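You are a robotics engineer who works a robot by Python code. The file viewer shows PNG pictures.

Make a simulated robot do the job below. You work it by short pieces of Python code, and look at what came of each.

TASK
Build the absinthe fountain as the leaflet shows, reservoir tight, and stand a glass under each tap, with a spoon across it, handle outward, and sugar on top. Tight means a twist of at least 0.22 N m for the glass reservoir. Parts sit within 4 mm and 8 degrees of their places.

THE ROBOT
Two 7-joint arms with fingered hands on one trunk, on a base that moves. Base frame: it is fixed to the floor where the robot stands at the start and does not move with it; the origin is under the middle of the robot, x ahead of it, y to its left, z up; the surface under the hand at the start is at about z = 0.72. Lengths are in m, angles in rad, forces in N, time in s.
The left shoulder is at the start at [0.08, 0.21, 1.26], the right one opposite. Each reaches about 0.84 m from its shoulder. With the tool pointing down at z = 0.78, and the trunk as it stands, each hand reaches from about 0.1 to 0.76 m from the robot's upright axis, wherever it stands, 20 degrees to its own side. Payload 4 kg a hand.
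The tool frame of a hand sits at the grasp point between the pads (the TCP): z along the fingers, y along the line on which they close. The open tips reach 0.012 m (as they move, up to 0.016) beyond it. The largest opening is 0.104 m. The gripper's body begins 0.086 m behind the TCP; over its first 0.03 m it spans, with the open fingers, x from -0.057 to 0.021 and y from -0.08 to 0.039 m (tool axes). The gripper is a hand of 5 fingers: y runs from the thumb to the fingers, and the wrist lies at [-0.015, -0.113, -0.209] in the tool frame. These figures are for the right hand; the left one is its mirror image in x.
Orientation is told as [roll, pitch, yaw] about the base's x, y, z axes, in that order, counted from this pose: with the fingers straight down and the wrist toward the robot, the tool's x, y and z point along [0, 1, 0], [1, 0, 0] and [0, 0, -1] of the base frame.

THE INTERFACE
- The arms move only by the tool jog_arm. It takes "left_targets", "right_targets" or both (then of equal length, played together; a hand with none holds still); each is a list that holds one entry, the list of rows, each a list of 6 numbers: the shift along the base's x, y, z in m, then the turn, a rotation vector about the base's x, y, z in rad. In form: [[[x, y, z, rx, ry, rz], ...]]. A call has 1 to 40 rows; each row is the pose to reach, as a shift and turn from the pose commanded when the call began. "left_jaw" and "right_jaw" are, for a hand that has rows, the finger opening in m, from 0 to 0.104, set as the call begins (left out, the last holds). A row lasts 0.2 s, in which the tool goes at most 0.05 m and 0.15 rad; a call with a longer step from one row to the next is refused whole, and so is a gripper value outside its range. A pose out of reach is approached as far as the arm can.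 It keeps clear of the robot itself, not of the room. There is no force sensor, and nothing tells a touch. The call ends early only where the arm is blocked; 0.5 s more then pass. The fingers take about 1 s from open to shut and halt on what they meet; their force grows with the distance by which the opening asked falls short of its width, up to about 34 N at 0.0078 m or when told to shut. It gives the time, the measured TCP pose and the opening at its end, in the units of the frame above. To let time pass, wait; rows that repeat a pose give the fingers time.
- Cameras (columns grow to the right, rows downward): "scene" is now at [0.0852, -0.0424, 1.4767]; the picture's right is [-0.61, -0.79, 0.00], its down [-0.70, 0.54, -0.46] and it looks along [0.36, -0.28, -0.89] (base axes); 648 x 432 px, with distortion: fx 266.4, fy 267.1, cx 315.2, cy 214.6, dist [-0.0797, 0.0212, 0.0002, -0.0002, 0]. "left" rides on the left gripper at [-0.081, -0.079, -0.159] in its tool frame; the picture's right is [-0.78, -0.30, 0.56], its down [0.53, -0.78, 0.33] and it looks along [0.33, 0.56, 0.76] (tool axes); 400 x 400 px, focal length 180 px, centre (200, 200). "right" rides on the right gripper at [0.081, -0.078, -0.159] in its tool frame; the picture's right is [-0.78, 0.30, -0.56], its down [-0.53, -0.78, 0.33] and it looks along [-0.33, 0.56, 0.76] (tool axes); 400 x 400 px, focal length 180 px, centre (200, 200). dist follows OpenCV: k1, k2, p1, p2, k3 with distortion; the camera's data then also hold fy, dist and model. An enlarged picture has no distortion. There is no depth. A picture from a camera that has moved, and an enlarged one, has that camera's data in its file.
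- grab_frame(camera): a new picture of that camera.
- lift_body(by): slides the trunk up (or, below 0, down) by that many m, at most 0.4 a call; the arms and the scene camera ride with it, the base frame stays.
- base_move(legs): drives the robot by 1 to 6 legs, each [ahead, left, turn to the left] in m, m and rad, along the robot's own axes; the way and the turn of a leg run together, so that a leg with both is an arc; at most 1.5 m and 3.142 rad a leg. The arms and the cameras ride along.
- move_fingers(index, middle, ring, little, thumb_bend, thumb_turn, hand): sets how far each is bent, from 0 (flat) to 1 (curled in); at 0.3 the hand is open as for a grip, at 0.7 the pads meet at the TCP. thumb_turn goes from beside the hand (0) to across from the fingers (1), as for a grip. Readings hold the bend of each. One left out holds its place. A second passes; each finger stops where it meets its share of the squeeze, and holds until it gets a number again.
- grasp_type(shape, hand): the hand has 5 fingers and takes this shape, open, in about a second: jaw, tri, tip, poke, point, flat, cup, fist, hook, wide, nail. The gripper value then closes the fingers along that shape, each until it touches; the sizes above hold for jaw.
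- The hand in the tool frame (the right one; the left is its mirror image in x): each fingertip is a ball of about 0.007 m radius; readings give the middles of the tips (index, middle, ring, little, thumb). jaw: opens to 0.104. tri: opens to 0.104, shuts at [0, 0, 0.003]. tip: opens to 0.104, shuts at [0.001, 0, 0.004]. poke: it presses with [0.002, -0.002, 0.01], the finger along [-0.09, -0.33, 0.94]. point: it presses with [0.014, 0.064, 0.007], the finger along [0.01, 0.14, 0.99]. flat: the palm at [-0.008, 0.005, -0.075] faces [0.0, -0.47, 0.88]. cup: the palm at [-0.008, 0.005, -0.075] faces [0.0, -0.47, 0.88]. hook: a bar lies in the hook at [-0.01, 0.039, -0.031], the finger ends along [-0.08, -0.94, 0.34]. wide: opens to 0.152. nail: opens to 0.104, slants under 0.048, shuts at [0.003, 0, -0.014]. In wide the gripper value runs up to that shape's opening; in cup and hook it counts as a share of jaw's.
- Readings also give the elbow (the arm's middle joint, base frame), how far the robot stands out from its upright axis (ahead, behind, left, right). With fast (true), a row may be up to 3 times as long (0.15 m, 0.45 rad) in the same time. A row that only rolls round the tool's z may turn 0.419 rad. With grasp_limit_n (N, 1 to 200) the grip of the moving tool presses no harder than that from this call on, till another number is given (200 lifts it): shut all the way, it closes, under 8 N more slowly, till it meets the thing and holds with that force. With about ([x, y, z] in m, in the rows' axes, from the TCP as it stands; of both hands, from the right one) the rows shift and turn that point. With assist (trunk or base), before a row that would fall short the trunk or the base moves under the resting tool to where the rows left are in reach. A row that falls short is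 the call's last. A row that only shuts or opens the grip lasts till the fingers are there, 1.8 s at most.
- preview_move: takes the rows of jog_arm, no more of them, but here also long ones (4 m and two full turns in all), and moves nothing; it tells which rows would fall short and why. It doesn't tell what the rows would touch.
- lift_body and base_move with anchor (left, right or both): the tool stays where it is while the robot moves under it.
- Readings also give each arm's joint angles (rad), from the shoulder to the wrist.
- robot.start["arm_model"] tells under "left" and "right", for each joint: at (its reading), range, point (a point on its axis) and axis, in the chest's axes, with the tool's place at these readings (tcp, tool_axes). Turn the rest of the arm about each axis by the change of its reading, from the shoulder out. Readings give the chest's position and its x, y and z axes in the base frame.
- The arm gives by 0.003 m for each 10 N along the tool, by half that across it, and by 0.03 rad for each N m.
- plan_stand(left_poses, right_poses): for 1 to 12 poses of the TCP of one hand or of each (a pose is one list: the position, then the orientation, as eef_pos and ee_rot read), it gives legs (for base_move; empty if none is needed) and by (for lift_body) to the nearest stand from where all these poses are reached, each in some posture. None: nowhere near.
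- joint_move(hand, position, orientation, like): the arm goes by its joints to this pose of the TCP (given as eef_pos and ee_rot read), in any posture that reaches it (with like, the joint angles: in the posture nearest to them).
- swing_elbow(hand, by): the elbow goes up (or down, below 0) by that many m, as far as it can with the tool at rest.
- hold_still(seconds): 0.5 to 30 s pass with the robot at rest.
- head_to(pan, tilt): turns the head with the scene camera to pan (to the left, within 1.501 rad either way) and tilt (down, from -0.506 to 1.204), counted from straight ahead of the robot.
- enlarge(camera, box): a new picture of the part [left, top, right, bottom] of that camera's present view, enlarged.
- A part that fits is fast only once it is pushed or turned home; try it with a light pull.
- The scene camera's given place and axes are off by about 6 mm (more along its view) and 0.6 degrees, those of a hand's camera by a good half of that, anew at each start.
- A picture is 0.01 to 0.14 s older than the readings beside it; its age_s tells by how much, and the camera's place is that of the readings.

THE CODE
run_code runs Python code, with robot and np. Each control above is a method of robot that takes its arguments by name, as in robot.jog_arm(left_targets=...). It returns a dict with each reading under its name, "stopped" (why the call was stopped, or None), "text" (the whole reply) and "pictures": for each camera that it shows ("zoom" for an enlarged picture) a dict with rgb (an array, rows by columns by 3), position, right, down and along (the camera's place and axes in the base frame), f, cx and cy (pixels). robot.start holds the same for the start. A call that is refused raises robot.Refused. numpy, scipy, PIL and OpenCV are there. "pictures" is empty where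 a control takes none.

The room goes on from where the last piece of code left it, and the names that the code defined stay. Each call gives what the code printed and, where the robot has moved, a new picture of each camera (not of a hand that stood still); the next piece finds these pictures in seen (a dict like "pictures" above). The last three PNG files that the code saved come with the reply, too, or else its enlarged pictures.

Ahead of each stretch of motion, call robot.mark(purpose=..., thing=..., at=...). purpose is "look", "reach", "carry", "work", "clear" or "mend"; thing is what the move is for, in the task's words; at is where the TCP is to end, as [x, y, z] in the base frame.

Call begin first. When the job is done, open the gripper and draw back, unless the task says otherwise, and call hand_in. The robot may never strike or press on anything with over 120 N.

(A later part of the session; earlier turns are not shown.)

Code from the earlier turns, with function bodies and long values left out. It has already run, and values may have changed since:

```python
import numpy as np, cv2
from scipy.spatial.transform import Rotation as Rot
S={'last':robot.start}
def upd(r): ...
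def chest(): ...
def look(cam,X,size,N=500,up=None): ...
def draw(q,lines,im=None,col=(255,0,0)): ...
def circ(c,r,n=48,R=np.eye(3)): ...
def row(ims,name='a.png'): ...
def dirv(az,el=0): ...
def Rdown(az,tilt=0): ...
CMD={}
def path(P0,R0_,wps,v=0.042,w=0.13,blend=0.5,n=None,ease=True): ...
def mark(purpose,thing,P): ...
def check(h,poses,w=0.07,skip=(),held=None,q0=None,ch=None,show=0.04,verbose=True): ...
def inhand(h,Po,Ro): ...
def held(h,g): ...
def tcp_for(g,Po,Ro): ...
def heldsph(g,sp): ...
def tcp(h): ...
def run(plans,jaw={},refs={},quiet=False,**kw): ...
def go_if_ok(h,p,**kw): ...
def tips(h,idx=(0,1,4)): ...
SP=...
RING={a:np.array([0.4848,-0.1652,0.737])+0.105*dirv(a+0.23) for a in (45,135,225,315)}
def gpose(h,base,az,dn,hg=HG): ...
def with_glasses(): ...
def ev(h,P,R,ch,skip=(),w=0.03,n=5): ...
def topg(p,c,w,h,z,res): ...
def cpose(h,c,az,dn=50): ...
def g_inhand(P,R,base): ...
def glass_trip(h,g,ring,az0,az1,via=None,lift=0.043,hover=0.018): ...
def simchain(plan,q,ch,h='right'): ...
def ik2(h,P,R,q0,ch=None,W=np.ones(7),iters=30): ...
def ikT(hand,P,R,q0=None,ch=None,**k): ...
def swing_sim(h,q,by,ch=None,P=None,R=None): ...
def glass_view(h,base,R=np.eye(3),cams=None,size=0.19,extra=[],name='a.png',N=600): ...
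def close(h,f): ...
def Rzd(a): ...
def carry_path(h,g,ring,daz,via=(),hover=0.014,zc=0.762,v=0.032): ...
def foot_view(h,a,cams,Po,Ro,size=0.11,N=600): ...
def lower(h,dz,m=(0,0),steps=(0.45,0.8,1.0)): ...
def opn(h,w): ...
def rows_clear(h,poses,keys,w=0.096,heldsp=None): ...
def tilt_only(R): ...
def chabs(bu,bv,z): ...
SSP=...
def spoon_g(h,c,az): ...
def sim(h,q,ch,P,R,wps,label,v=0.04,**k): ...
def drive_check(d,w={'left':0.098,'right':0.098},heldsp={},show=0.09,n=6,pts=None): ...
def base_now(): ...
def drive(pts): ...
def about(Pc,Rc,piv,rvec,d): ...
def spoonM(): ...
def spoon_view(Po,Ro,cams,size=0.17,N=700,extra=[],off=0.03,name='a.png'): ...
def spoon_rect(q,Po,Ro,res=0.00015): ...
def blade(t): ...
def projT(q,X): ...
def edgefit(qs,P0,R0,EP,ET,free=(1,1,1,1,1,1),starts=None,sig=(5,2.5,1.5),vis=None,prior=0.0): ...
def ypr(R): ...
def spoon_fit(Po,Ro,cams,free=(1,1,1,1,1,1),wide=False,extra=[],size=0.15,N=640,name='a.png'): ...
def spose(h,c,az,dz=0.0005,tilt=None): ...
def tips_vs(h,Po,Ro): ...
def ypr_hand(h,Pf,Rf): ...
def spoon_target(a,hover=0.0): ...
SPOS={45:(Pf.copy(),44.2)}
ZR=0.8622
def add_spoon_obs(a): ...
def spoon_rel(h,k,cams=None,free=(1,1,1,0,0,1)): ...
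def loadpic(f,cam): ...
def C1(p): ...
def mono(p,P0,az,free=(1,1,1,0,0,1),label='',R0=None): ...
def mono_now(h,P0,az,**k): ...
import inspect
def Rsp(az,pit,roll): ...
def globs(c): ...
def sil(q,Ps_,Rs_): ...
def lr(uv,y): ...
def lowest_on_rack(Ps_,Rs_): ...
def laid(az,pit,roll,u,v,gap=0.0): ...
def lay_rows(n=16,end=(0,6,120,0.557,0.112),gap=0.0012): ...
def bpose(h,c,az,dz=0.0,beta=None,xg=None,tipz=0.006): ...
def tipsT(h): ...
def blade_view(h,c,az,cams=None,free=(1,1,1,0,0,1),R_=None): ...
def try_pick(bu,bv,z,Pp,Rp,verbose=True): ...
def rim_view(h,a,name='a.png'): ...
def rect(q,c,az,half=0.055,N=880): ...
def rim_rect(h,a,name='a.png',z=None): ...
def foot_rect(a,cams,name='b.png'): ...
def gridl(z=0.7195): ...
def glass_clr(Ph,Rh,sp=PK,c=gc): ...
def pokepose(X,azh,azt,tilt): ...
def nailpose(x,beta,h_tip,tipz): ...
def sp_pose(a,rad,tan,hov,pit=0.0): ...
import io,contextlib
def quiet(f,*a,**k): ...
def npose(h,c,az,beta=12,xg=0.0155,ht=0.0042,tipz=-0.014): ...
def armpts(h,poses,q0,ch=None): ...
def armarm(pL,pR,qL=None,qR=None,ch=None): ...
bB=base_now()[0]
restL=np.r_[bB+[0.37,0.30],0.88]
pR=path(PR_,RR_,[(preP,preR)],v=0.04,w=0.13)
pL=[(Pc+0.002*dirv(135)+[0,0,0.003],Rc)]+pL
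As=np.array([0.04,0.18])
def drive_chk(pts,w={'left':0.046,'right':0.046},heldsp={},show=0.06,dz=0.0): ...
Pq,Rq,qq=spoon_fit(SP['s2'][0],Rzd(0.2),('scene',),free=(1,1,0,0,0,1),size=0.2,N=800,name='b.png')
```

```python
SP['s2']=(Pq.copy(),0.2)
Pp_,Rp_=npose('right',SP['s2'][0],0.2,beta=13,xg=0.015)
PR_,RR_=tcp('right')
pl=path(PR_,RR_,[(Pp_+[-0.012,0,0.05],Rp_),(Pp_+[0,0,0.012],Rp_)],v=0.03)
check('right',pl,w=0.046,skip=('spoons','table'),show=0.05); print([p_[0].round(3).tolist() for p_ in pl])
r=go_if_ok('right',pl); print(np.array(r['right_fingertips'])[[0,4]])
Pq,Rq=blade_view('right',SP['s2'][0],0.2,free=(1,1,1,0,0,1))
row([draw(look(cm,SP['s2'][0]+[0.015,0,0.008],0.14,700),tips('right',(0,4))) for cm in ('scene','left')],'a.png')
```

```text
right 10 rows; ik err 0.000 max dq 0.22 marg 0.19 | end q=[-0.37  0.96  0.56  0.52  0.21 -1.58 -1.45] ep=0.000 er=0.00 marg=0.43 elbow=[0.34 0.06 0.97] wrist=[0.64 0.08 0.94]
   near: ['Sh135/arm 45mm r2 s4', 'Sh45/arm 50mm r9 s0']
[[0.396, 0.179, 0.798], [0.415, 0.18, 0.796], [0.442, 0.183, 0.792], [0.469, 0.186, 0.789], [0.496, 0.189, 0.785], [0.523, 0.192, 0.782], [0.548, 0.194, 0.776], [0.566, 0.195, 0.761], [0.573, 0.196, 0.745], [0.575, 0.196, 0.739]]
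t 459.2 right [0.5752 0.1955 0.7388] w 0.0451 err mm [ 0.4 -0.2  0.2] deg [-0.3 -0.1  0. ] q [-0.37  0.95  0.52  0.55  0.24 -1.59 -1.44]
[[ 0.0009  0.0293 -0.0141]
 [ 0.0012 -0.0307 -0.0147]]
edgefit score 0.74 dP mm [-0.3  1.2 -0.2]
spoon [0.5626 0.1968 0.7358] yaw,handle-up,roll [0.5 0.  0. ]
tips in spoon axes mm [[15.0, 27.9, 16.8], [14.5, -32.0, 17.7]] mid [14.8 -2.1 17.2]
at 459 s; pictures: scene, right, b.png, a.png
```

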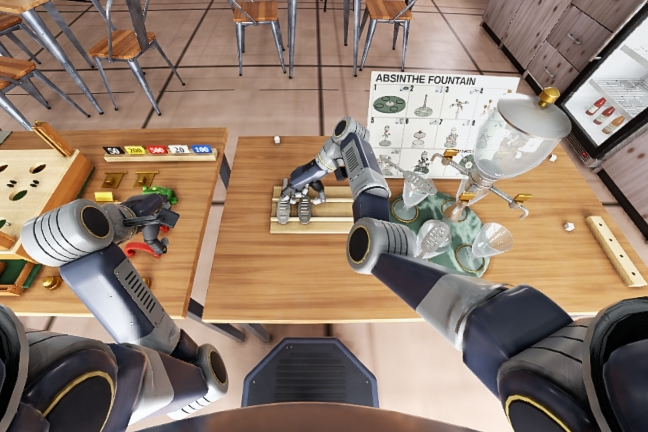

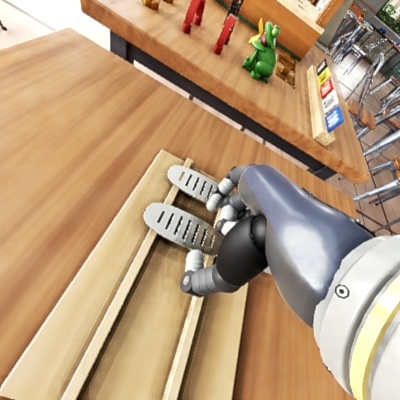

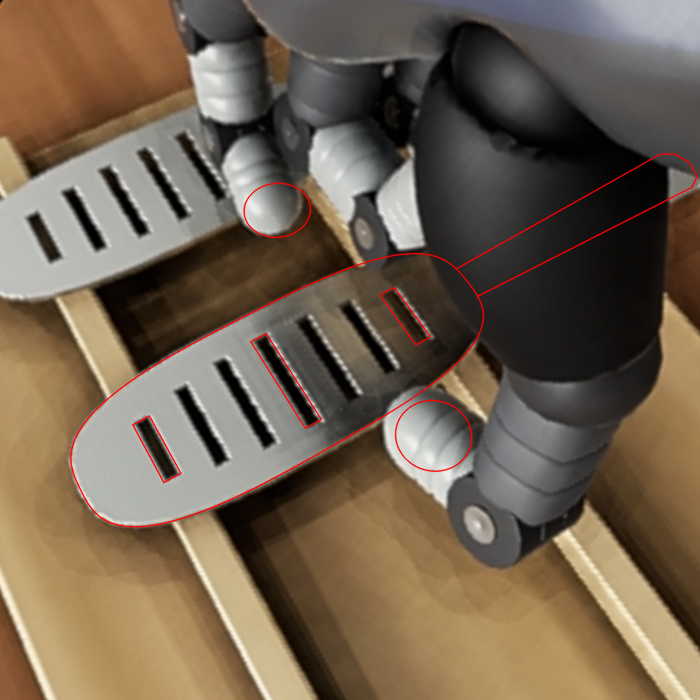

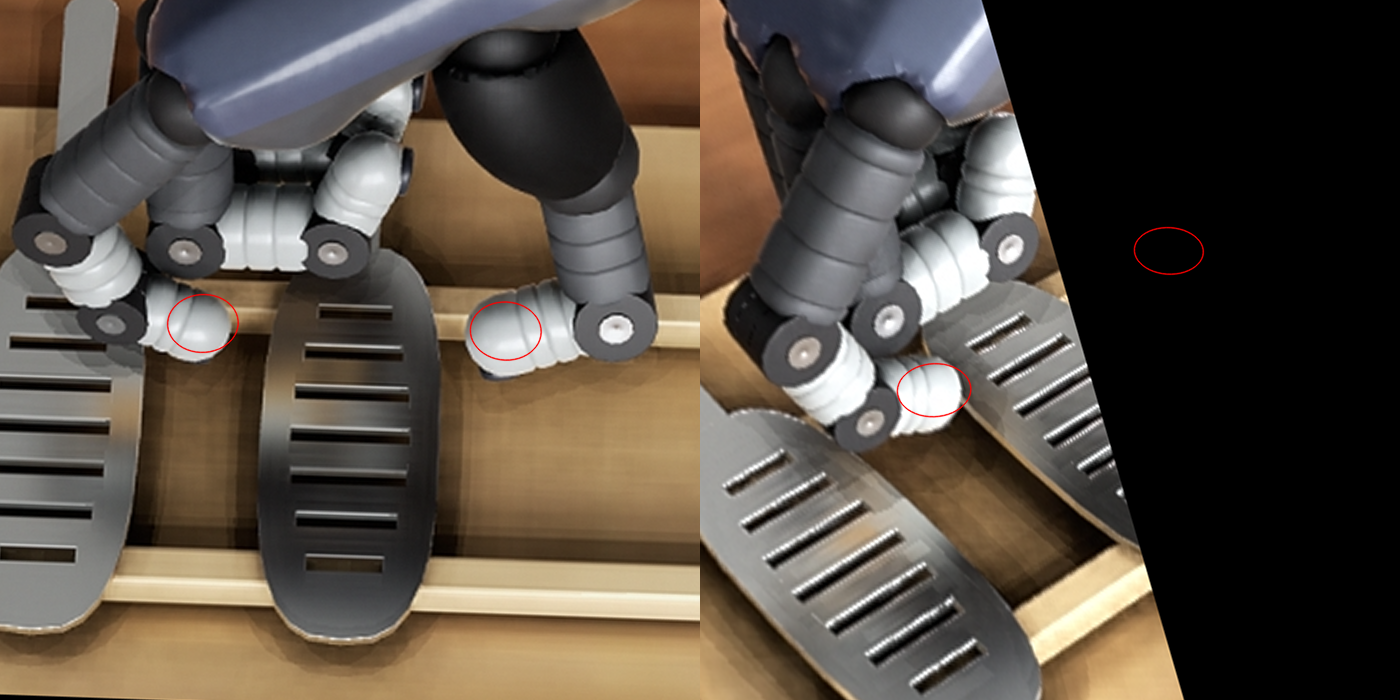

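```python
r=lower('right',0.0128,(0.0005,0.0006),steps=(0.3,0.65,0.9,1.0))
Pq,Rq=blade_view('right',Pq,0.3,free=(1,1,1,0,0,1))
row([draw(look(cm,SP['s2'][0]+[0.015,0,0.004],0.13,700),tips('right',(0,4))) for cm in ('scene','left')],'a.png')
```

```text
t 460.3 right [0.5762 0.1965 0.7265] w 0.0451 err mm [0.9 0.3 0.8] deg [-0.2 -0.1  0. ] q [-0.36  0.96  0.51  0.49  0.24 -1.55 -1.46]
edgefit score 0.68 dP mm [0.2 0.1 0.6]
spoon [0.5628 0.1969 0.7364] yaw,handle-up,roll [-0.3  0.   0. ]
tips in spoon axes mm [[15.3, 29.1, 3.9], [15.8, -30.9, 4.8]] mid [15.5 -0.9  4.3]
at 460 s; pictures: scene, right, b.png, a.png
```

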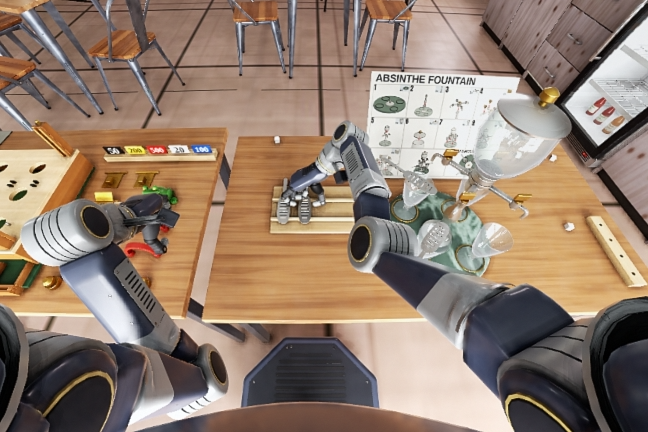

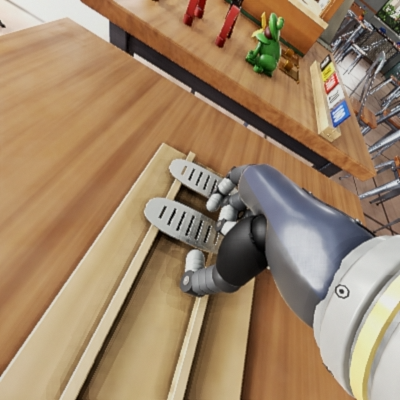

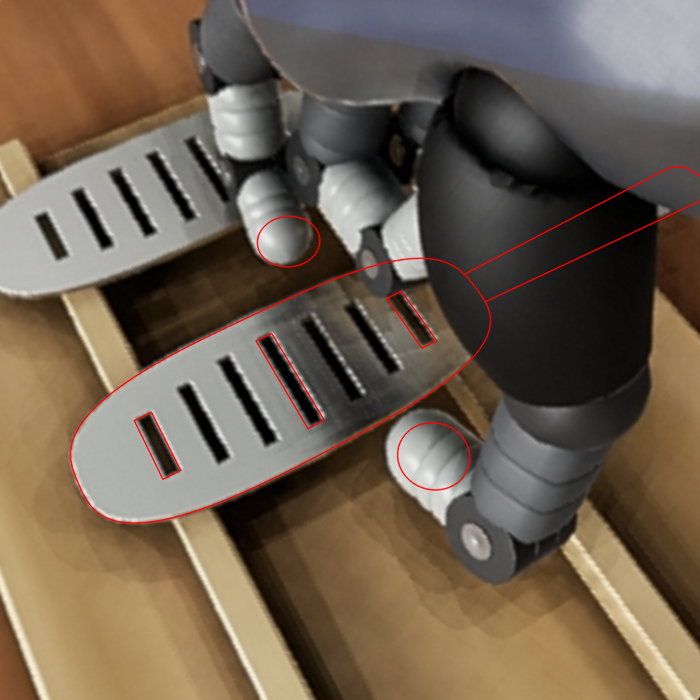

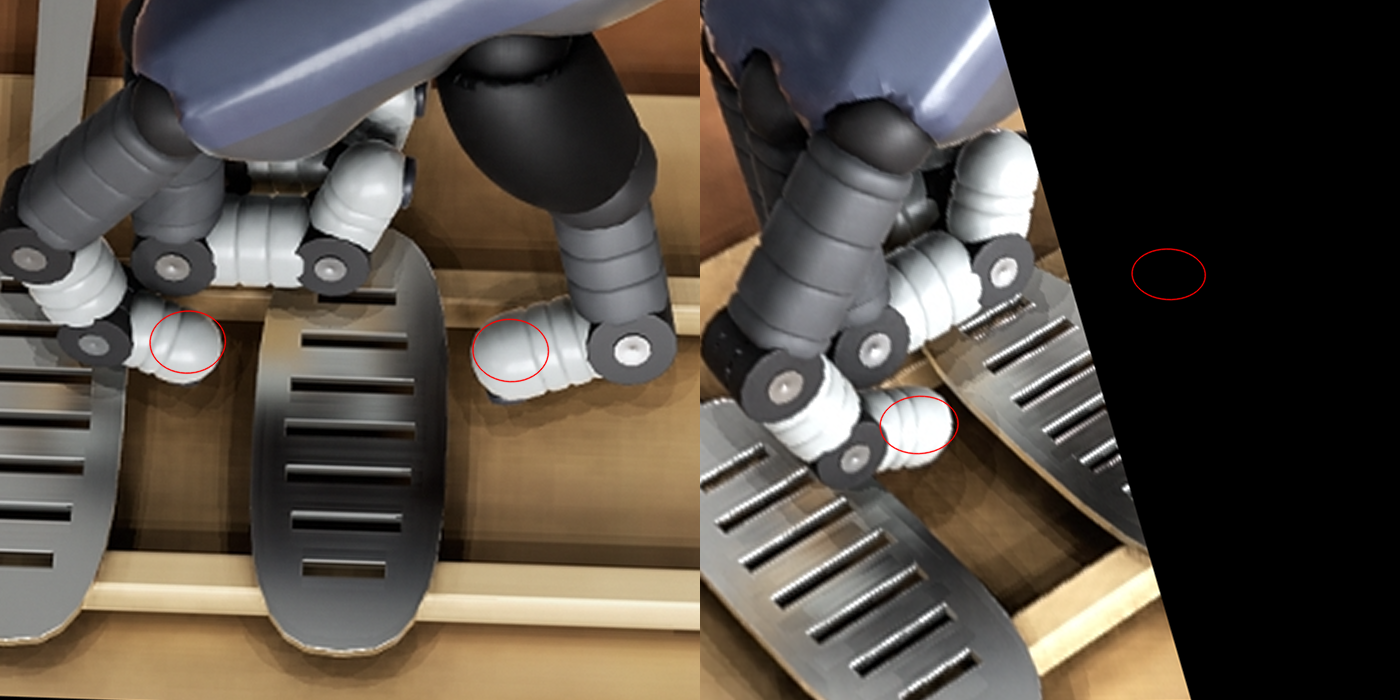

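```python
r=close('right',5)
Pq,Rq=blade_view('right',Pq,0.0,free=(1,1,1,1,1,1))
gS=inhand('right',Pq,Rq)
t_=((tipsT('right')[[0,4]]-Pq)@Rq)
if 0.026<r['right_width']<0.034 and t_[:,2].max()<0.0065:
    Pc,Rc=CMD['right']
    mark('carry','spoon',spoon_target(315)[0]+0.014*dirv(315))
    r=run({'right':[(Pc+[0,0,0.004],Rc),(Pc+[-0.001,0,0.011],Rc),(Pc+[-0.003,0,0.018],Rc),(Pc+[-0.005,0,0.022],Rc)]},refs={'right':CMD['right']})
    Pq,Rq=held('right',gS)
    Pq,Rq=blade_view('right',Pq,0,R_=Rq,free=(1,1,1,1,1,1))
row([draw(look(cm,Pq+[0.015,0,0.004],0.13,700),[]) for cm in ('scene','right')],'a.png')
```

```text
t 461.8 right [0.5763 0.1967 0.7269] w 0.0298 err mm [1.  0.5 1.1] deg [-0.2 -0.1  0. ] q [-0.36  0.96  0.51  0.49  0.24 -1.54 -1.46]
[[ 0.0012  0.0213 -0.0136]
 [-0.0082 -0.0037 -0.0518]
 [ 0.0022 -0.0238 -0.0145]]
edgefit score 0.71 dP mm [ 0.1  0.8 -0.3]
spoon [0.5629 0.1976 0.7361] yaw,handle-up,roll [-0.7 -0.7  1.1]
tips in spoon axes mm [[14.9, 20.7, 4.0], [14.8, -24.3, 6.1]] mid [14.8 -1.8  5.1]
t 463.1 right [0.57   0.1961 0.7478] w 0.0298 err mm [-0.3 -0.2  0.1] deg [-0.2 -0.2  0.1] q [-0.39  0.93  0.51  0.61  0.25 -1.63 -1.42]
edgefit score 0.70 dP mm [-0.   0.7 -2. ]
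spoon [0.5566 0.1976 0.7551] yaw,handle-up,roll [0.1 1.5 1.5]
tips in spoon axes mm [[15.3, 20.0, 5.3], [14.9, -25.2, 7.1]] mid [15.1 -2.6  6.2]
at 463 s; pictures: scene, right, b.png, a.png
```

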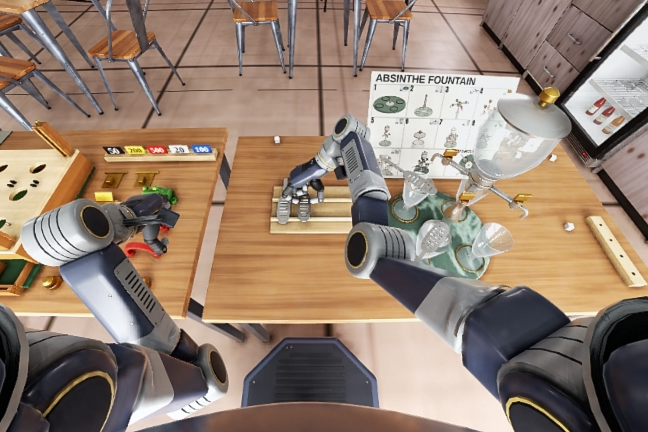

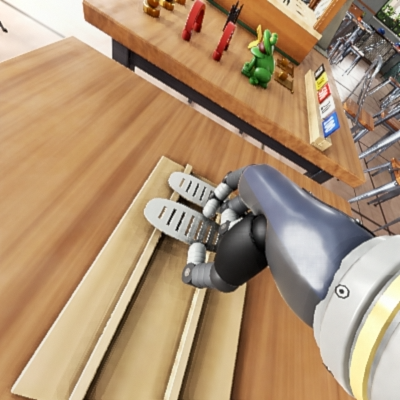

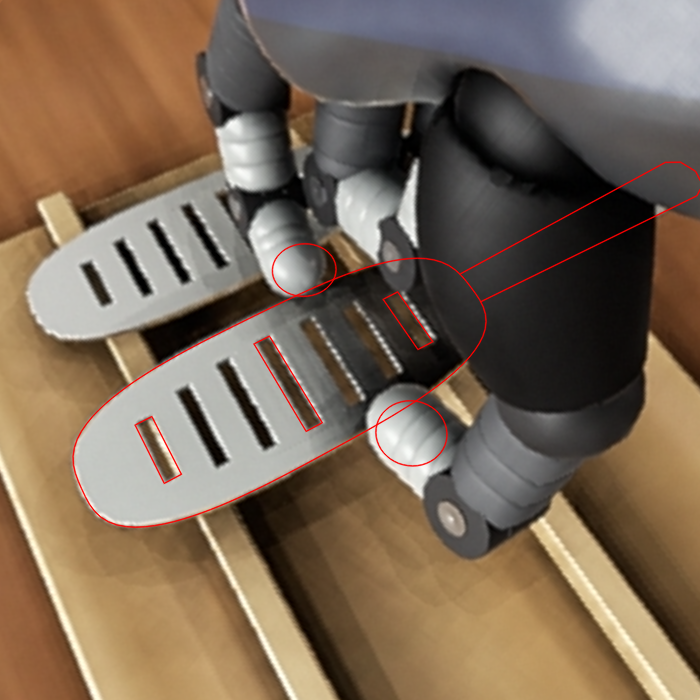

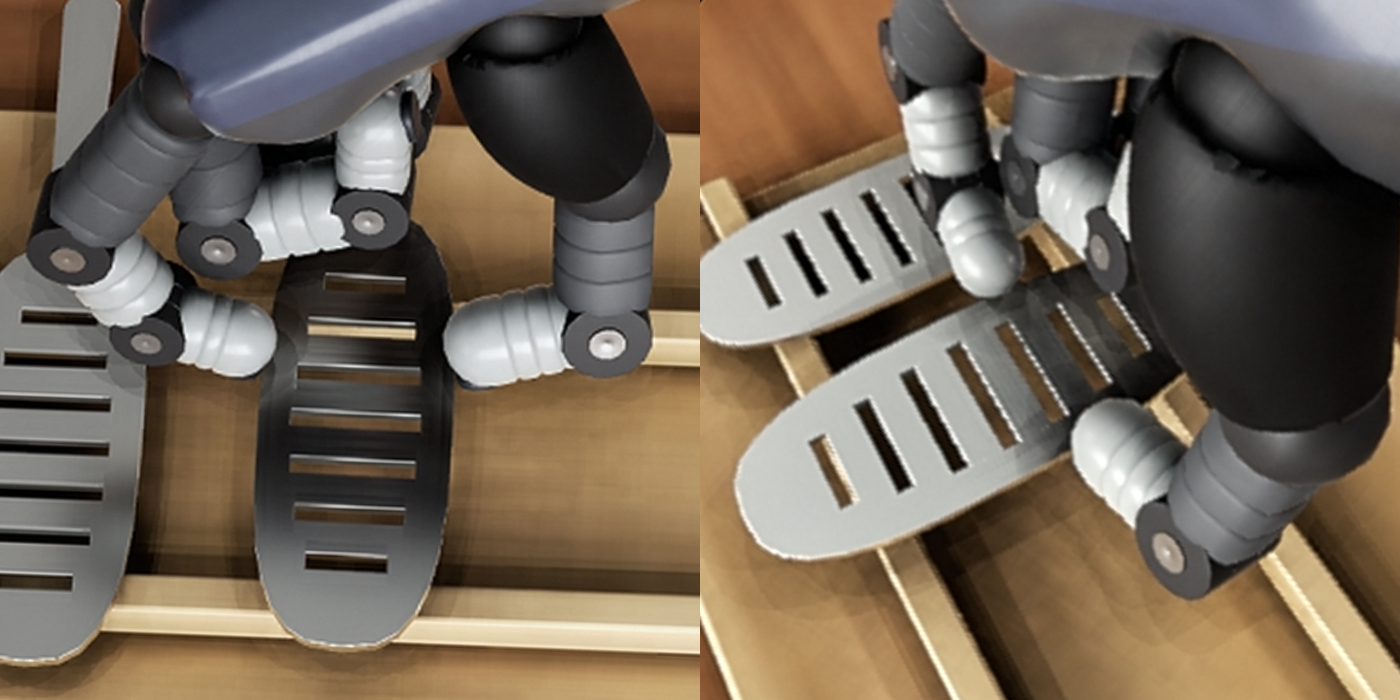

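```python
gS=inhand('right',Pq,Rq); hs=heldsph(gS,SSP)
PR_,RR_=tcp('right'); qR_=np.array(S['last']['right_joint angles']); bA=base_now()[0]
Pw_,Rw_=tcp_for(gS,np.array([0.405,0.16,0.905]),Rzd(-80))
wps1=[(PR_+[-0.04,0,0.025],Rzd(-12)@RR_),(Pw_,Rw_)]
q1,P1,R1=sim('right',qR_,chabs(*bA,1.15),PR_,RR_,wps1,'turn',v=0.03,w=0.03,held=hs,show=0.05,skip=('table','spoons'))
Ph_,Rh_=tcp_for(gS,*sp_pose(315,0.014,0.0,0.020,4)); P2_,R2_=tcp_for(gS,*sp_pose(315,0.10,0.0,0.03,3))
for bu,bv in ((-0.055,-0.15),(-0.055,-0.22),(-0.055,-0.1)):
    d_=np.r_[np.array([bu,bv])-bA,0]
    Pm_,Rm_=tcp_for(gS,np.array([0.33,-0.39,0.90]),Rzd(-75)); Pm2,Rm2=tcp_for(gS,np.array([0.53,-0.40,0.895]),Rzd(-55))
    print('--',bu,bv)
    sim('right',q1,chabs(bu,bv,1.15),P1+d_,R1,[(Pm_,Rm_),(Pm2,Rm2),(P2_,R2_),(Ph_,Rh_)],'BR',v=0.03,w=0.03,held=hs,show=0.05)
```

```text
turn: right 13 rows; ik err 0.000 max dq 0.24 marg 0.20 | end q=[-1.11  0.28  0.73  2.25 -0.08 -1.81  0.2 ] ep=0.000 er=0.00 marg=0.20 elbow=[0.13 0.04 0.86] wrist=[0.31 0.06 1.1 ]
   near: ['Sh135/arm 44mm r1 s1']
-- -0.055 -0.15
BR: right 24 rows; ik err 0.000 max dq 0.51 marg 0.03 | end q=[ 0.11  1.06 -0.14  0.75  0.76 -1.54 -0.63] ep=0.000 er=0.00 marg=0.47 elbow=[ 0.27 -0.39  0.99] wrist=[ 0.56 -0.39  1.07]
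   near: ['G315/hand 1mm r23 s16', 'G315/held 14mm r23 s7', 'arm315/hand 24mm r23 s20', 'spout315/hand 29mm r23 s20', 'G225/hand 38mm r2 s0', 'arm225/hand 40mm r0 s23', 'res/hand 45mm r23 s28', 'spout225/hand 45mm r0 s23', 'spout315/held 47mm r21 s10']
-- -0.055 -0.22
BR: right 22 rows; ik err 0.000 max dq 0.41 marg 0.04 | end q=[-0.18  1.07  0.3   0.75  0.37 -1.54 -0.65] ep=0.000 er=0.00 marg=0.47 elbow=[ 0.27 -0.38  0.99] wrist=[ 0.56 -0.39  1.07]
   near: ['G315/hand 1mm r21 s16', 'G315/held 14mm r21 s7', 'arm315/hand 24mm r21 s20', 'spout315/hand 29mm r21 s20', 'G225/hand 43mm r0 s0', 'res/hand 45mm r21 s28', 'spout315/held 47mm r19 s10']
-- -0.055 -0.1
BR: right 26 rows; ik err 0.003 max dq 0.51 marg 0.03 | end q=[ 0.26  1.09 -0.33  0.71  0.94 -1.53 -0.68] ep=0.000 er=0.00 marg=0.48 elbow=[ 0.27 -0.38  1.  ] wrist=[ 0.56 -0.39  1.07]
   near: ['G315/hand 1mm r25 s16', 'G315/held 14mm r25 s7', 'arm315/hand 24mm r25 s20', 'spout315/hand 29mm r25 s20', 'G225/hand 35mm r4 s0', 'arm225/hand 35mm r2 s23', 'spout225/hand 40mm r2 s23', 'res/hand 45mm r25 s28', 'spout315/held 47mm r23 s10', 'G225/held 48mm r3 s9']
at 463 s; pictures: none, as the robot has not moved
```

```python
def qs_along(h,poses,q0,ch=None):
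    q=q0;out=[]
    for P_,R_ in poses:
        o=ikT(h,P_,R_,q0=q,ch=ch); q=o['q']; out.append(np.r_[q,o['marg']])
    return np.array(out)
for (bu,bv),wp in (((-0.06,-0.25),[((0.36,-0.385,0.85),-75),((0.53,-0.41,0.86),-55)]),((-0.06,-0.28),[((0.38,-0.39,0.86),-75),((0.53,-0.41,0.87),-55)]),((-0.08,-0.25),[((0.36,-0.385,0.86),-80),((0.53,-0.41,0.87),-60)])):
    d_=np.r_[np.array([bu,bv])-bA,0]; ch=chabs(bu,bv,1.15)
    wps=[tcp_for(gS,np.array(c_),Rzd(a_)) for c_,a_ in wp]+[(P2_,R2_),(Ph_,Rh_)]
    pl=path(P1+d_,R1,wps,v=0.03)
    print('--',bu,bv); check('right',pl,w=0.03,held=hs,q0=q1,ch=ch,show=0.045); Q=qs_along('right',pl,q1,ch); print(Q[:,5].round(2))
```

```text
-- -0.06 -0.25
right 21 rows; ik err 0.000 max dq 0.24 marg 0.20 | end q=[-0.34  1.15  0.66  0.69  0.05 -1.5  -0.73] ep=0.000 er=0.00 marg=0.51 elbow=[ 0.27 -0.36  1.01] wrist=[ 0.56 -0.39  1.07]
   near: ['G315/hand 1mm r20 s16', 'G315/held 14mm r20 s7', 'arm315/hand 24mm r20 s20', 'spout315/hand 29mm r20 s20', 'res/hand 45mm r20 s28']
[-1.8  -1.78 -1.75 -1.74 -1.73 -1.75 -1.77 -1.78 -1.78 -1.76 -1.73 -1.69 -1.65 -1.59 -1.52 -1.42 -1.34 -1.38 -1.45 -1.49 -1.5 ]
-- -0.06 -0.28
right 20 rows; ik err 0.000 max dq 0.26 marg 0.17 | end q=[-0.38  1.17  0.64  0.65  0.05 -1.45 -0.68] ep=0.000 er=0.00 marg=0.56 elbow=[ 0.26 -0.38  1.02] wrist=[ 0.56 -0.39  1.07]
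   near: ['G315/hand 1mm r19 s16', 'G315/held 14mm r19 s7', 'arm315/hand 24mm r19 s20', 'spout315/hand 29mm r19 s20', 'res/hand 45mm r19 s28']
[-1.8  -1.78 -1.76 -1.74 -1.74 -1.75 -1.76 -1.76 -1.75 -1.72 -1.68 -1.64 -1.58 -1.5  -1.39 -1.3  -1.33 -1.41 -1.44 -1.45]
-- -0.08 -0.25
right 21 rows; ik err 0.008 max dq 0.39 marg 0.11 | end q=[-0.25  1.22  0.52  0.5   0.15 -1.41 -0.71] ep=0.000 er=0.00 marg=0.47 elbow=[ 0.26 -0.38  1.03] wrist=[ 0.56 -0.39  1.07]
   near: ['G315/hand 1mm r20 s16', 'G315/held 14mm r20 s7', 'arm315/hand 24mm r20 s20', 'spout315/hand 29mm r20 s20', 'res/hand 45mm r20 s28']
[-1.8  -1.78 -1.76 -1.74 -1.73 -1.74 -1.74 -1.75 -1.74 -1.72 -1.69 -1.64 -1.59 -1.53 -1.45 -1.28 -1.26 -1.26 -1.33 -1.39 -1.4 ]
at 463 s; pictures: none, as the robot has not moved
```

```python
pl=path(PR_,RR_,wps1,v=0.026,w=0.1)
r=go_if_ok('right',pl)
Pq,Rq=held('right',gS)
Pq,Rq=blade_view('right',Pq,0,R_=Rq,free=(1,1,1,1,1,1))
drive_chk([(-0.06,0.12),(-0.06,-0.25)],w={'left':0.044,'right':0.03},heldsp={'right':hs})
```

```text
t 466.7 right [0.4057 0.1469 0.8974] w 0.0298 err mm [ 0.1  0.2 -0. ] deg [-0.  -0.5 -0.2] q [-1.17  0.27  0.76  2.27 -0.1  -1.8   0.21]
edgefit score 0.68 dP mm [-0.6 -0.2  0.5]
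spoon [0.4045 0.16   0.9055] yaw,handle-up,roll [-80.5   1.6   0.2]
tips in spoon axes mm [[15.2, 20.6, 4.4], [15.1, -24.6, 6.1]] mid [15.2 -2.   5.2]
left [('Sh135/hand', (56, [-0.06, -0.25]))]
right [('Sh135/hand', (21, [-0.06, -0.0])), ('Sh135/held', (33, [-0.06, 0.12])), ('Sb135/hand', (43, [-0.06, -0.06])), ('arm135/hand', (46, [-0.06, -0.0])), ('G135/hand', (47, [-0.06, -0.06])), ('G225/hand', (50, [-0.06, -0.19])), ('Sb135/held', (51, [-0.06, 0.06]))]
at 467 s; pictures: scene, right, b.png
```

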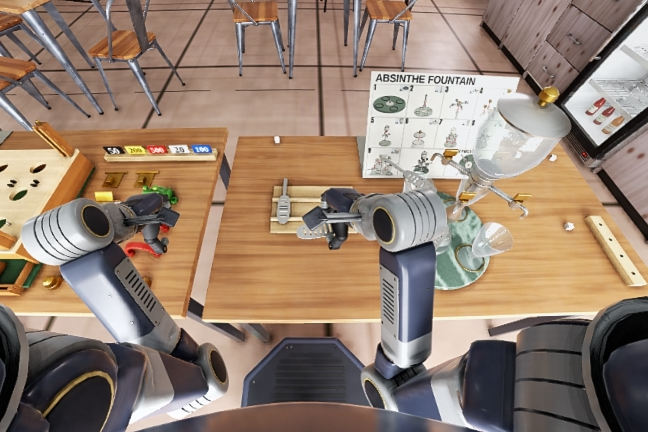

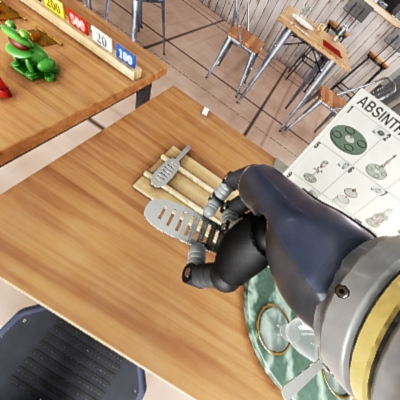

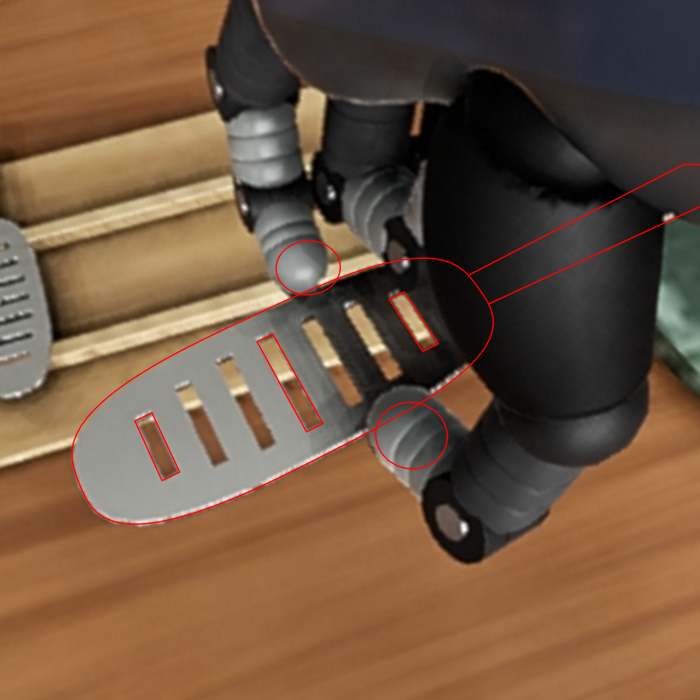

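```python
r=drive([(-0.06,0.12),(-0.06,-0.25)])
Pq,Rq=held('right',gS)
Pq,Rq=blade_view('right',Pq,0,R_=Rq,free=(1,1,1,1,1,1))
gS=inhand('right',Pq,Rq); hs=heldsph(gS,SSP)
PR_,RR_=tcp('right')
Ph_,Rh_=tcp_for(gS,*sp_pose(315,0.014,0.0,0.020,1.5)); P2_,R2_=tcp_for(gS,*sp_pose(315,0.10,0.0,0.03,1))
wps=[tcp_for(gS,np.array(c_),Rzd(a_)) for c_,a_ in [((0.36,-0.385,0.86),-75),((0.53,-0.41,0.87),-55)]]+[(P2_,R2_),(Ph_,Rh_)]
pl=path(PR_,RR_,wps,v=0.028); check('right',pl,w=0.05,held=hs,show=0.045)
print('hand tilt',np.degrees(np.arccos(-Rh_[2,2])))
for p_ in pl: print((p_[0]+p_[1]@gS[0]).round(3),end=' ')
Pe_,Re_=tcp_for(gS,*sp_pose(315,0.0,0.0,0.004,1.5)); print('spout in tool',np.round(Re_.T@(np.r_[RING[315][:2],0.942]-Pe_),4))
```

```text
t 470.2 stopped: None
  left [0.308  0.0521 0.8817] w 0.0426 nail q [-0.119, 0.129, 0.602, 2.325, 0.126, -1.813, -0.253] elbow [ 0.04 -0.05  0.85]
  right [ 0.3052 -0.279   0.8975] w 0.0291 nail q [-1.162, 0.276, 0.766, 2.269, -0.091, -1.806, 0.206] elbow [ 0.04 -0.39  0.86]
base (array([-0.0581, -0.2432]), -0.0020000000000000018)
edgefit score 0.64 dP mm [ 0.1 -0.5 -0.1]
spoon [ 0.3047 -0.2668  0.9051] yaw,handle-up,roll [-80.2   3.3  -2.9]
tips in spoon axes mm [[14.4, 20.6, 5.3], [16.0, -26.1, 5.9]] mid [15.2 -2.8  5.6]
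right 22 rows; ik err 0.000 max dq 0.23 marg 0.19 | end q=[-0.33  1.12  0.68  0.74  0.11 -1.51 -0.77] ep=0.000 er=0.00 marg=0.49 elbow=[ 0.26 -0.36  1.  ] wrist=[ 0.55 -0.4   1.07]
   near: ['G315/hand 1mm r21 s16', 'G315/held 15mm r21 s7', 'arm315/hand 24mm r21 s20', 'spout315/hand 29mm r21 s20', 'G225/hand 44mm r1 s0']
hand tilt 19.39037015916778
[ 0.307 -0.273  0.903] [ 0.315 -0.29   0.896] [ 0.326 -0.313  0.887] [ 0.337 -0.336  0.879] [ 0.348 -0.36   0.87 ] [ 0.363 -0.378  0.863] [ 0.385 -0.388  0.862] [ 0.411 -0.392  0.863] [ 0.437 -0.396  0.865] [ 0.464 -0.4    0.866] [ 0.49  -0.404  0.868] [ 0.516 -0.406  0.869] [ 0.539 -0.399  0.873] [ 0.558 -0.382  0.877] [ 0.577 -0.363  0.882] [ 0.596 -0.345  0.886] [ 0.614 -0.326  0.891] [ 0.619 -0.307  0.893] [ 0.607 -0.288  0.891] [ 0.588 -0.269  0.888] [ 0.574 -0.255  0.885] [ 0.569 -0.25   0.885] spout in tool [ 0.0388  0.004  -0.0731]
at 470 s; pictures: scene, right, left, b.png
```

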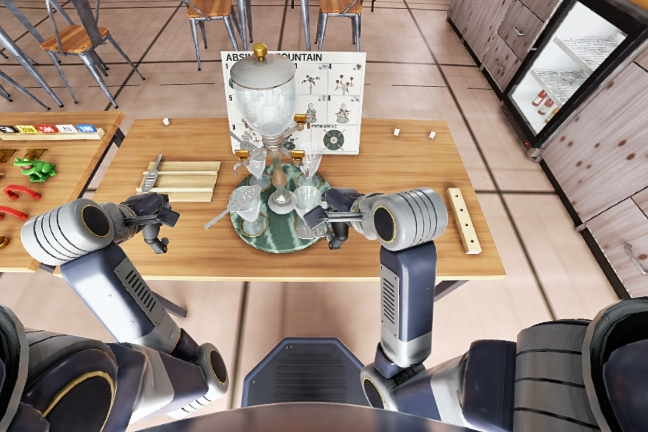

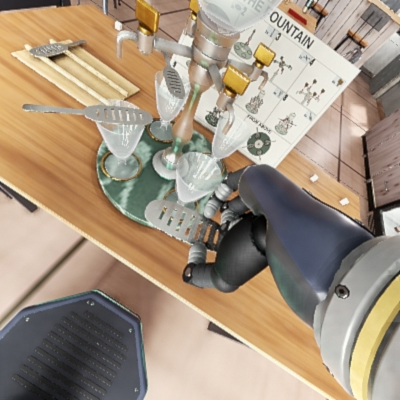

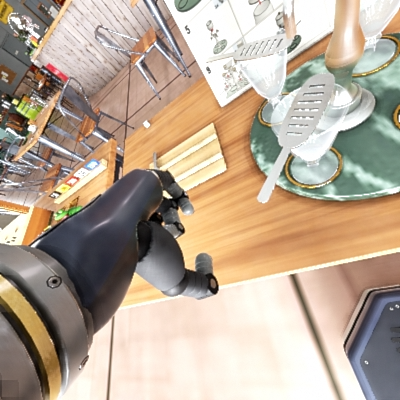

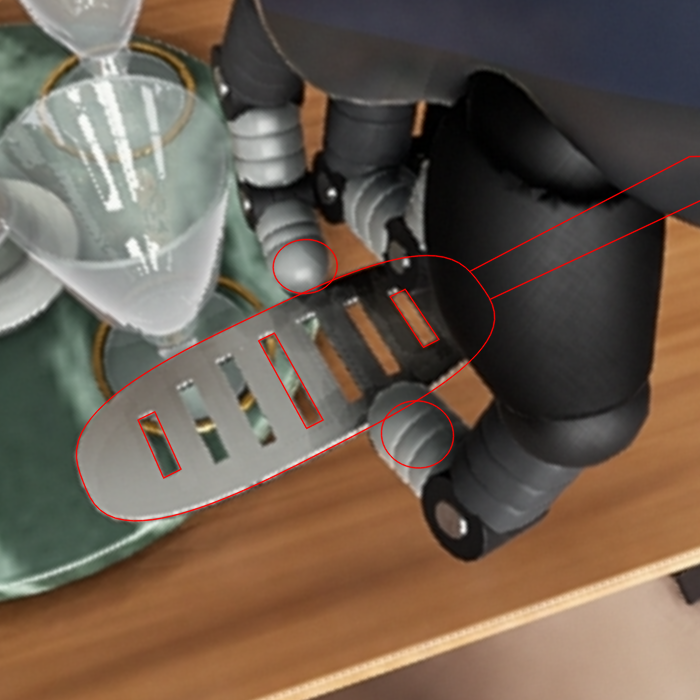

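```python
def hand_at(h,g,c,az,beta):
    """hand with level pinch axis, spoon centre at c and spoon yaw az"""
    R_=Rot.from_rotvec(np.radians(beta)*dirv(az+90)).as_matrix()@Rdown(az+(-90 if h=='left' else 90))
    ax=(R_@g[1])[:,0]; e=(az-np.degrees(np.arctan2(ax[1],ax[0]))+180)%360-180
    R_=Rzd(e)@R_; return np.array(c)-R_@g[0],R_
def cpos(a,rad,tan,hov): return spoon_target(a)[0]+rad*dirv(a)+tan*dirv(a+90)+[0,0,hov]
wps=[hand_at('right',gS,c_,a_,b_) for c_,a_,b_ in [((0.36,-0.385,0.865),-75,14),((0.53,-0.41,0.875),-55,16),(cpos(315,0.10,0,0.03),-44.8,18),(cpos(315,0.014,0,0.02),-44.8,18)]]
pl=path(PR_,RR_,wps,v=0.028); check('right',pl,w=0.05,held=hs,show=0.04)
r=go_if_ok('right',pl)
Pq,Rq=rim_view('right',315,'c.png'); rim_rect('right',315)
```

```text
right 22 rows; ik err 0.000 max dq 0.23 marg 0.18 | end q=[-0.34  1.13  0.67  0.74  0.07 -1.51 -0.76] ep=0.000 er=0.00 marg=0.49 elbow=[ 0.26 -0.36  1.01] wrist=[ 0.55 -0.4   1.07]
   near: ['G315/hand 2mm r21 s0', 'G315/held 15mm r21 s7', 'arm315/hand 23mm r21 s20', 'spout315/hand 28mm r21 s20']
t 474.9 right [ 0.5774 -0.2573  0.8768] w 0.0292 err mm [0.7 2.1 0.4] deg [ 0.1 -0.3 -0.1] q [-0.35  1.11  0.65  0.77  0.09 -1.52 -0.74]
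edgefit score 0.59 dP mm [-0.6 -0.5 -0.4]
spoon [ 0.5692 -0.2482  0.8847] yaw,handle-up,roll [-44.1   3.3   0.6]
tips in spoon axes mm [[14.5, 19.6, 5.8], [16.1, -25.4, 6.2]] mid [15.3 -2.9  6. ]
spoon - target mm [10.  -8.2 20. ] radial/tang [12.9  1.3 20. ]
at 475 s; pictures: scene, right, b.png, c.png, a.png
```

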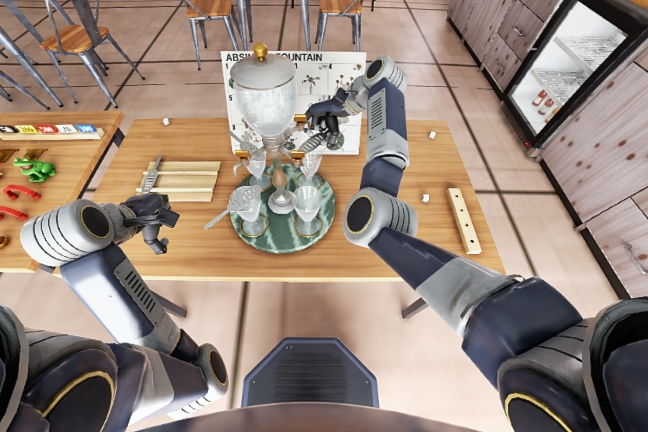

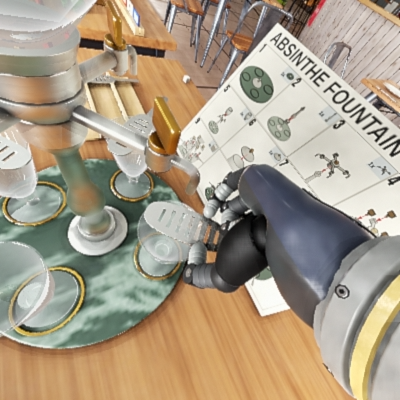

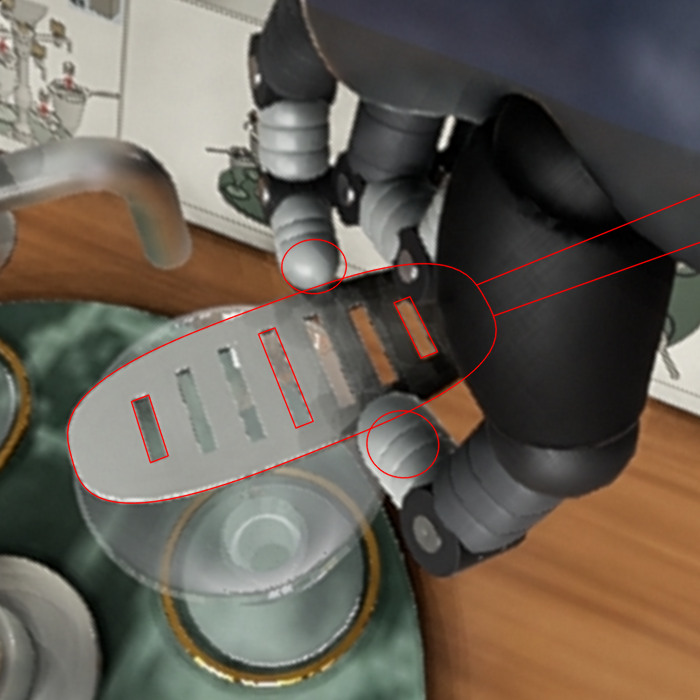

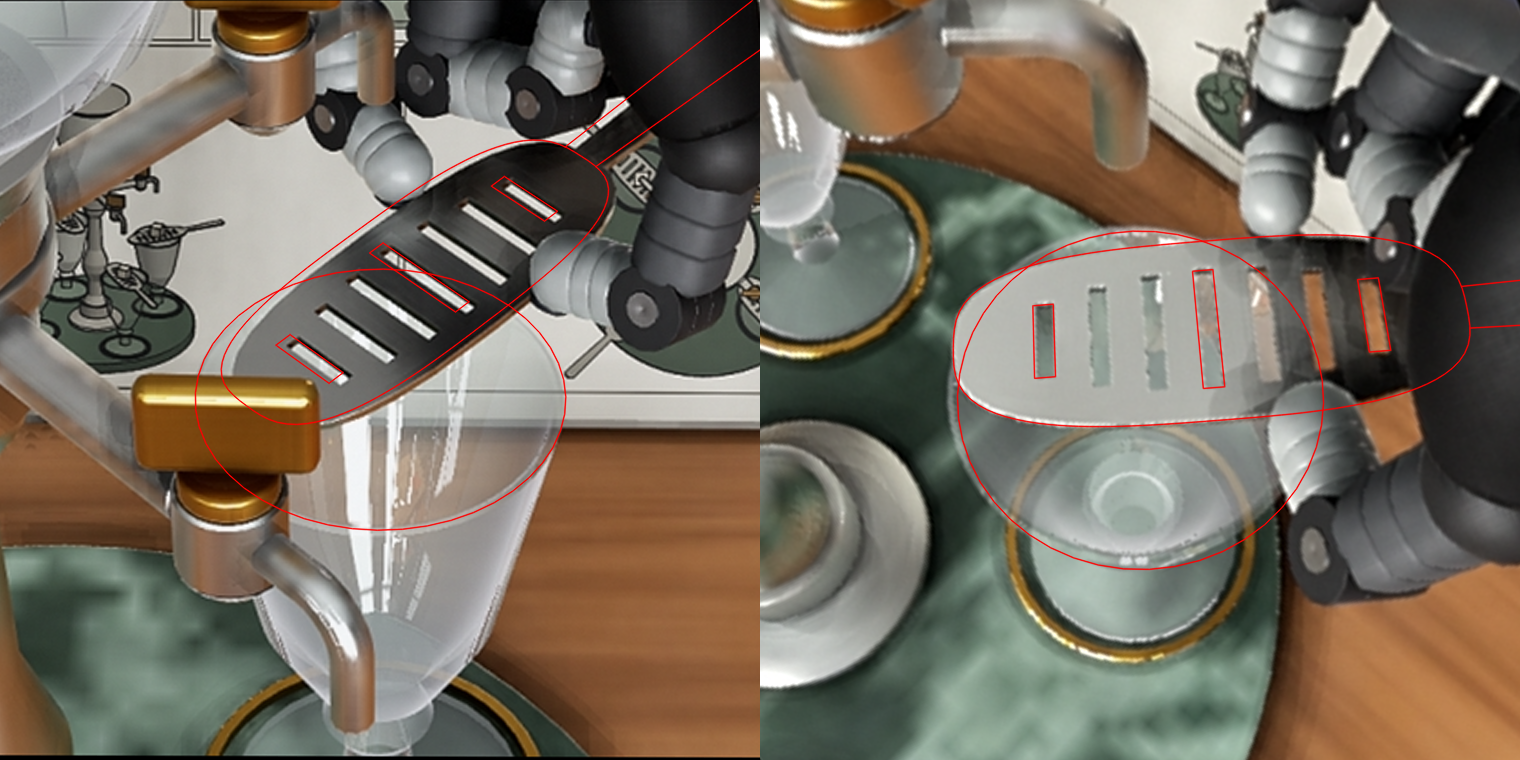

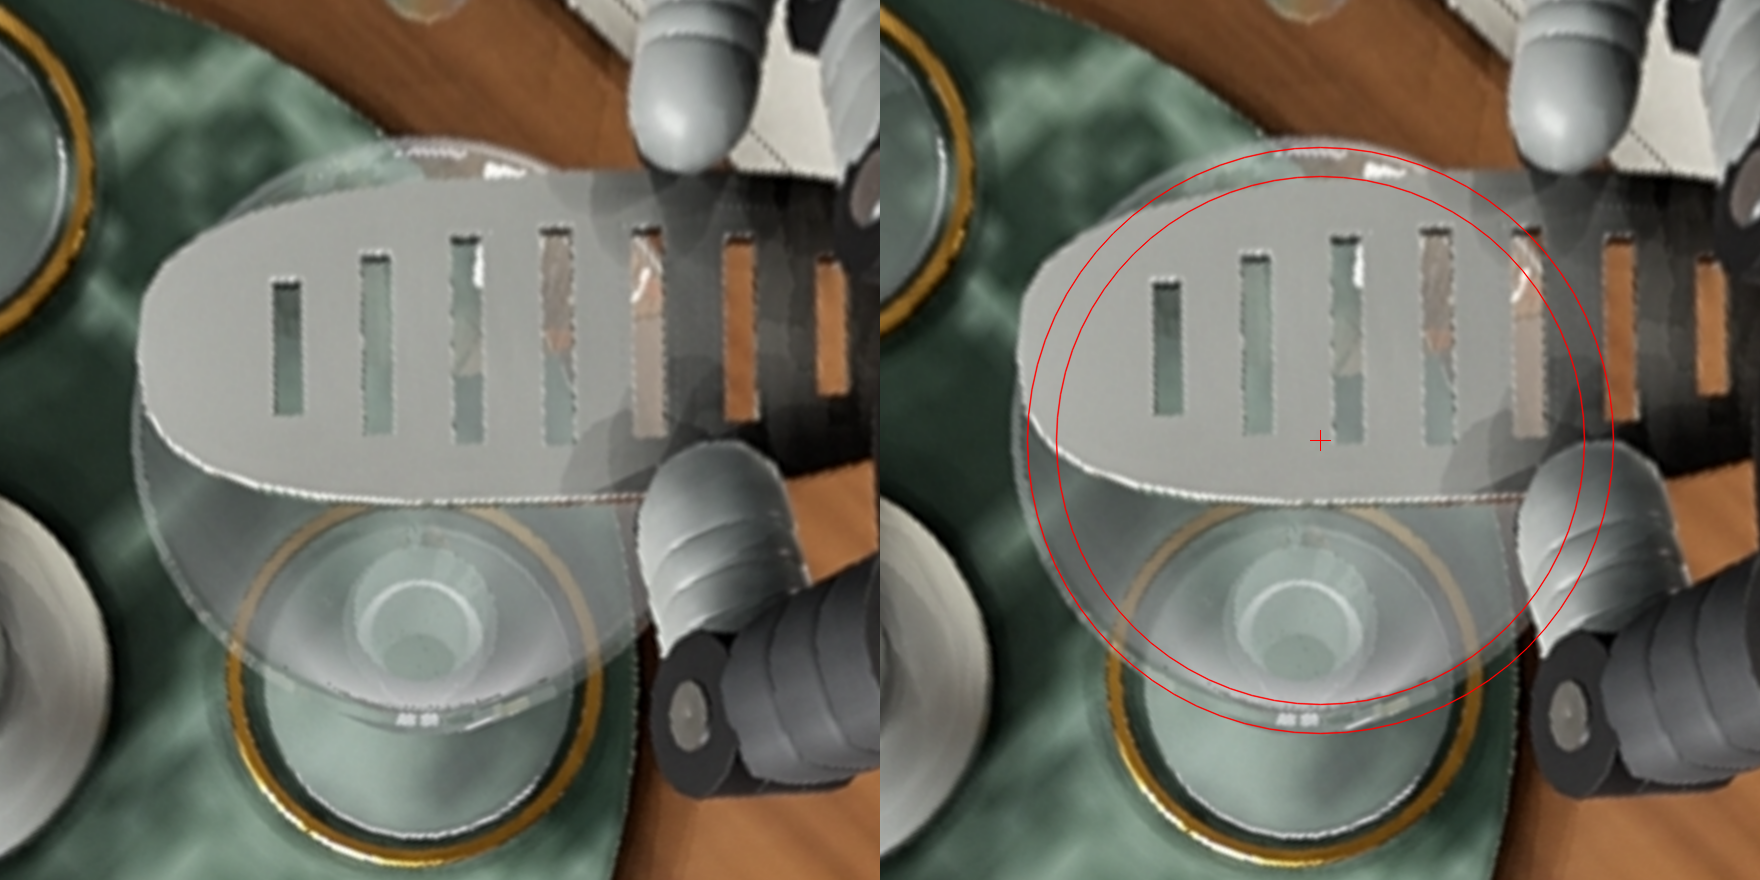

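```python
gS=inhand('right',Pq,Rq)
m_=-0.0140*dirv(315)-0.0008*dirv(45)
Pc,Rc=CMD['right']
rvv=np.radians(3.0)*dirv(45)+np.array([0,0,np.radians(-0.6)])
pl=[about(Pc,Rc,Pq,rvv*a_,m_*a_+[0,0,-0.0148*b_]) for a_,b_ in ((0.3,0.15),(0.7,0.45),(0.95,0.8),(1,1))]
r=run({'right':pl},refs={'right':CMD['right']})
Pq,Rq=rim_view('right',315,'c.png'); rim_rect('right',315)
```

```text
t 476.0 right [ 0.5661 -0.2483  0.8609] w 0.0292 err mm [ 0.3  1.6 -0.1] deg [-0.2 -0.1  0.2] q [-0.37  1.07  0.67  0.78  0.12 -1.52 -0.73]
edgefit score 0.68 dP mm [ 0.2  0.1 -0.5]
spoon [ 0.5585 -0.2394  0.8689] yaw,handle-up,roll [-43.8  -0.7   0.2]
tips in spoon axes mm [[14.5, 19.2, 6.6], [15.6, -25.8, 6.9]] mid [15.1 -3.3  6.7]
spoon - target mm [-0.7  0.6  4.2] radial/tang [-1.  -0.1  4.2]
at 476 s; pictures: scene, right, b.png, c.png, a.png
```

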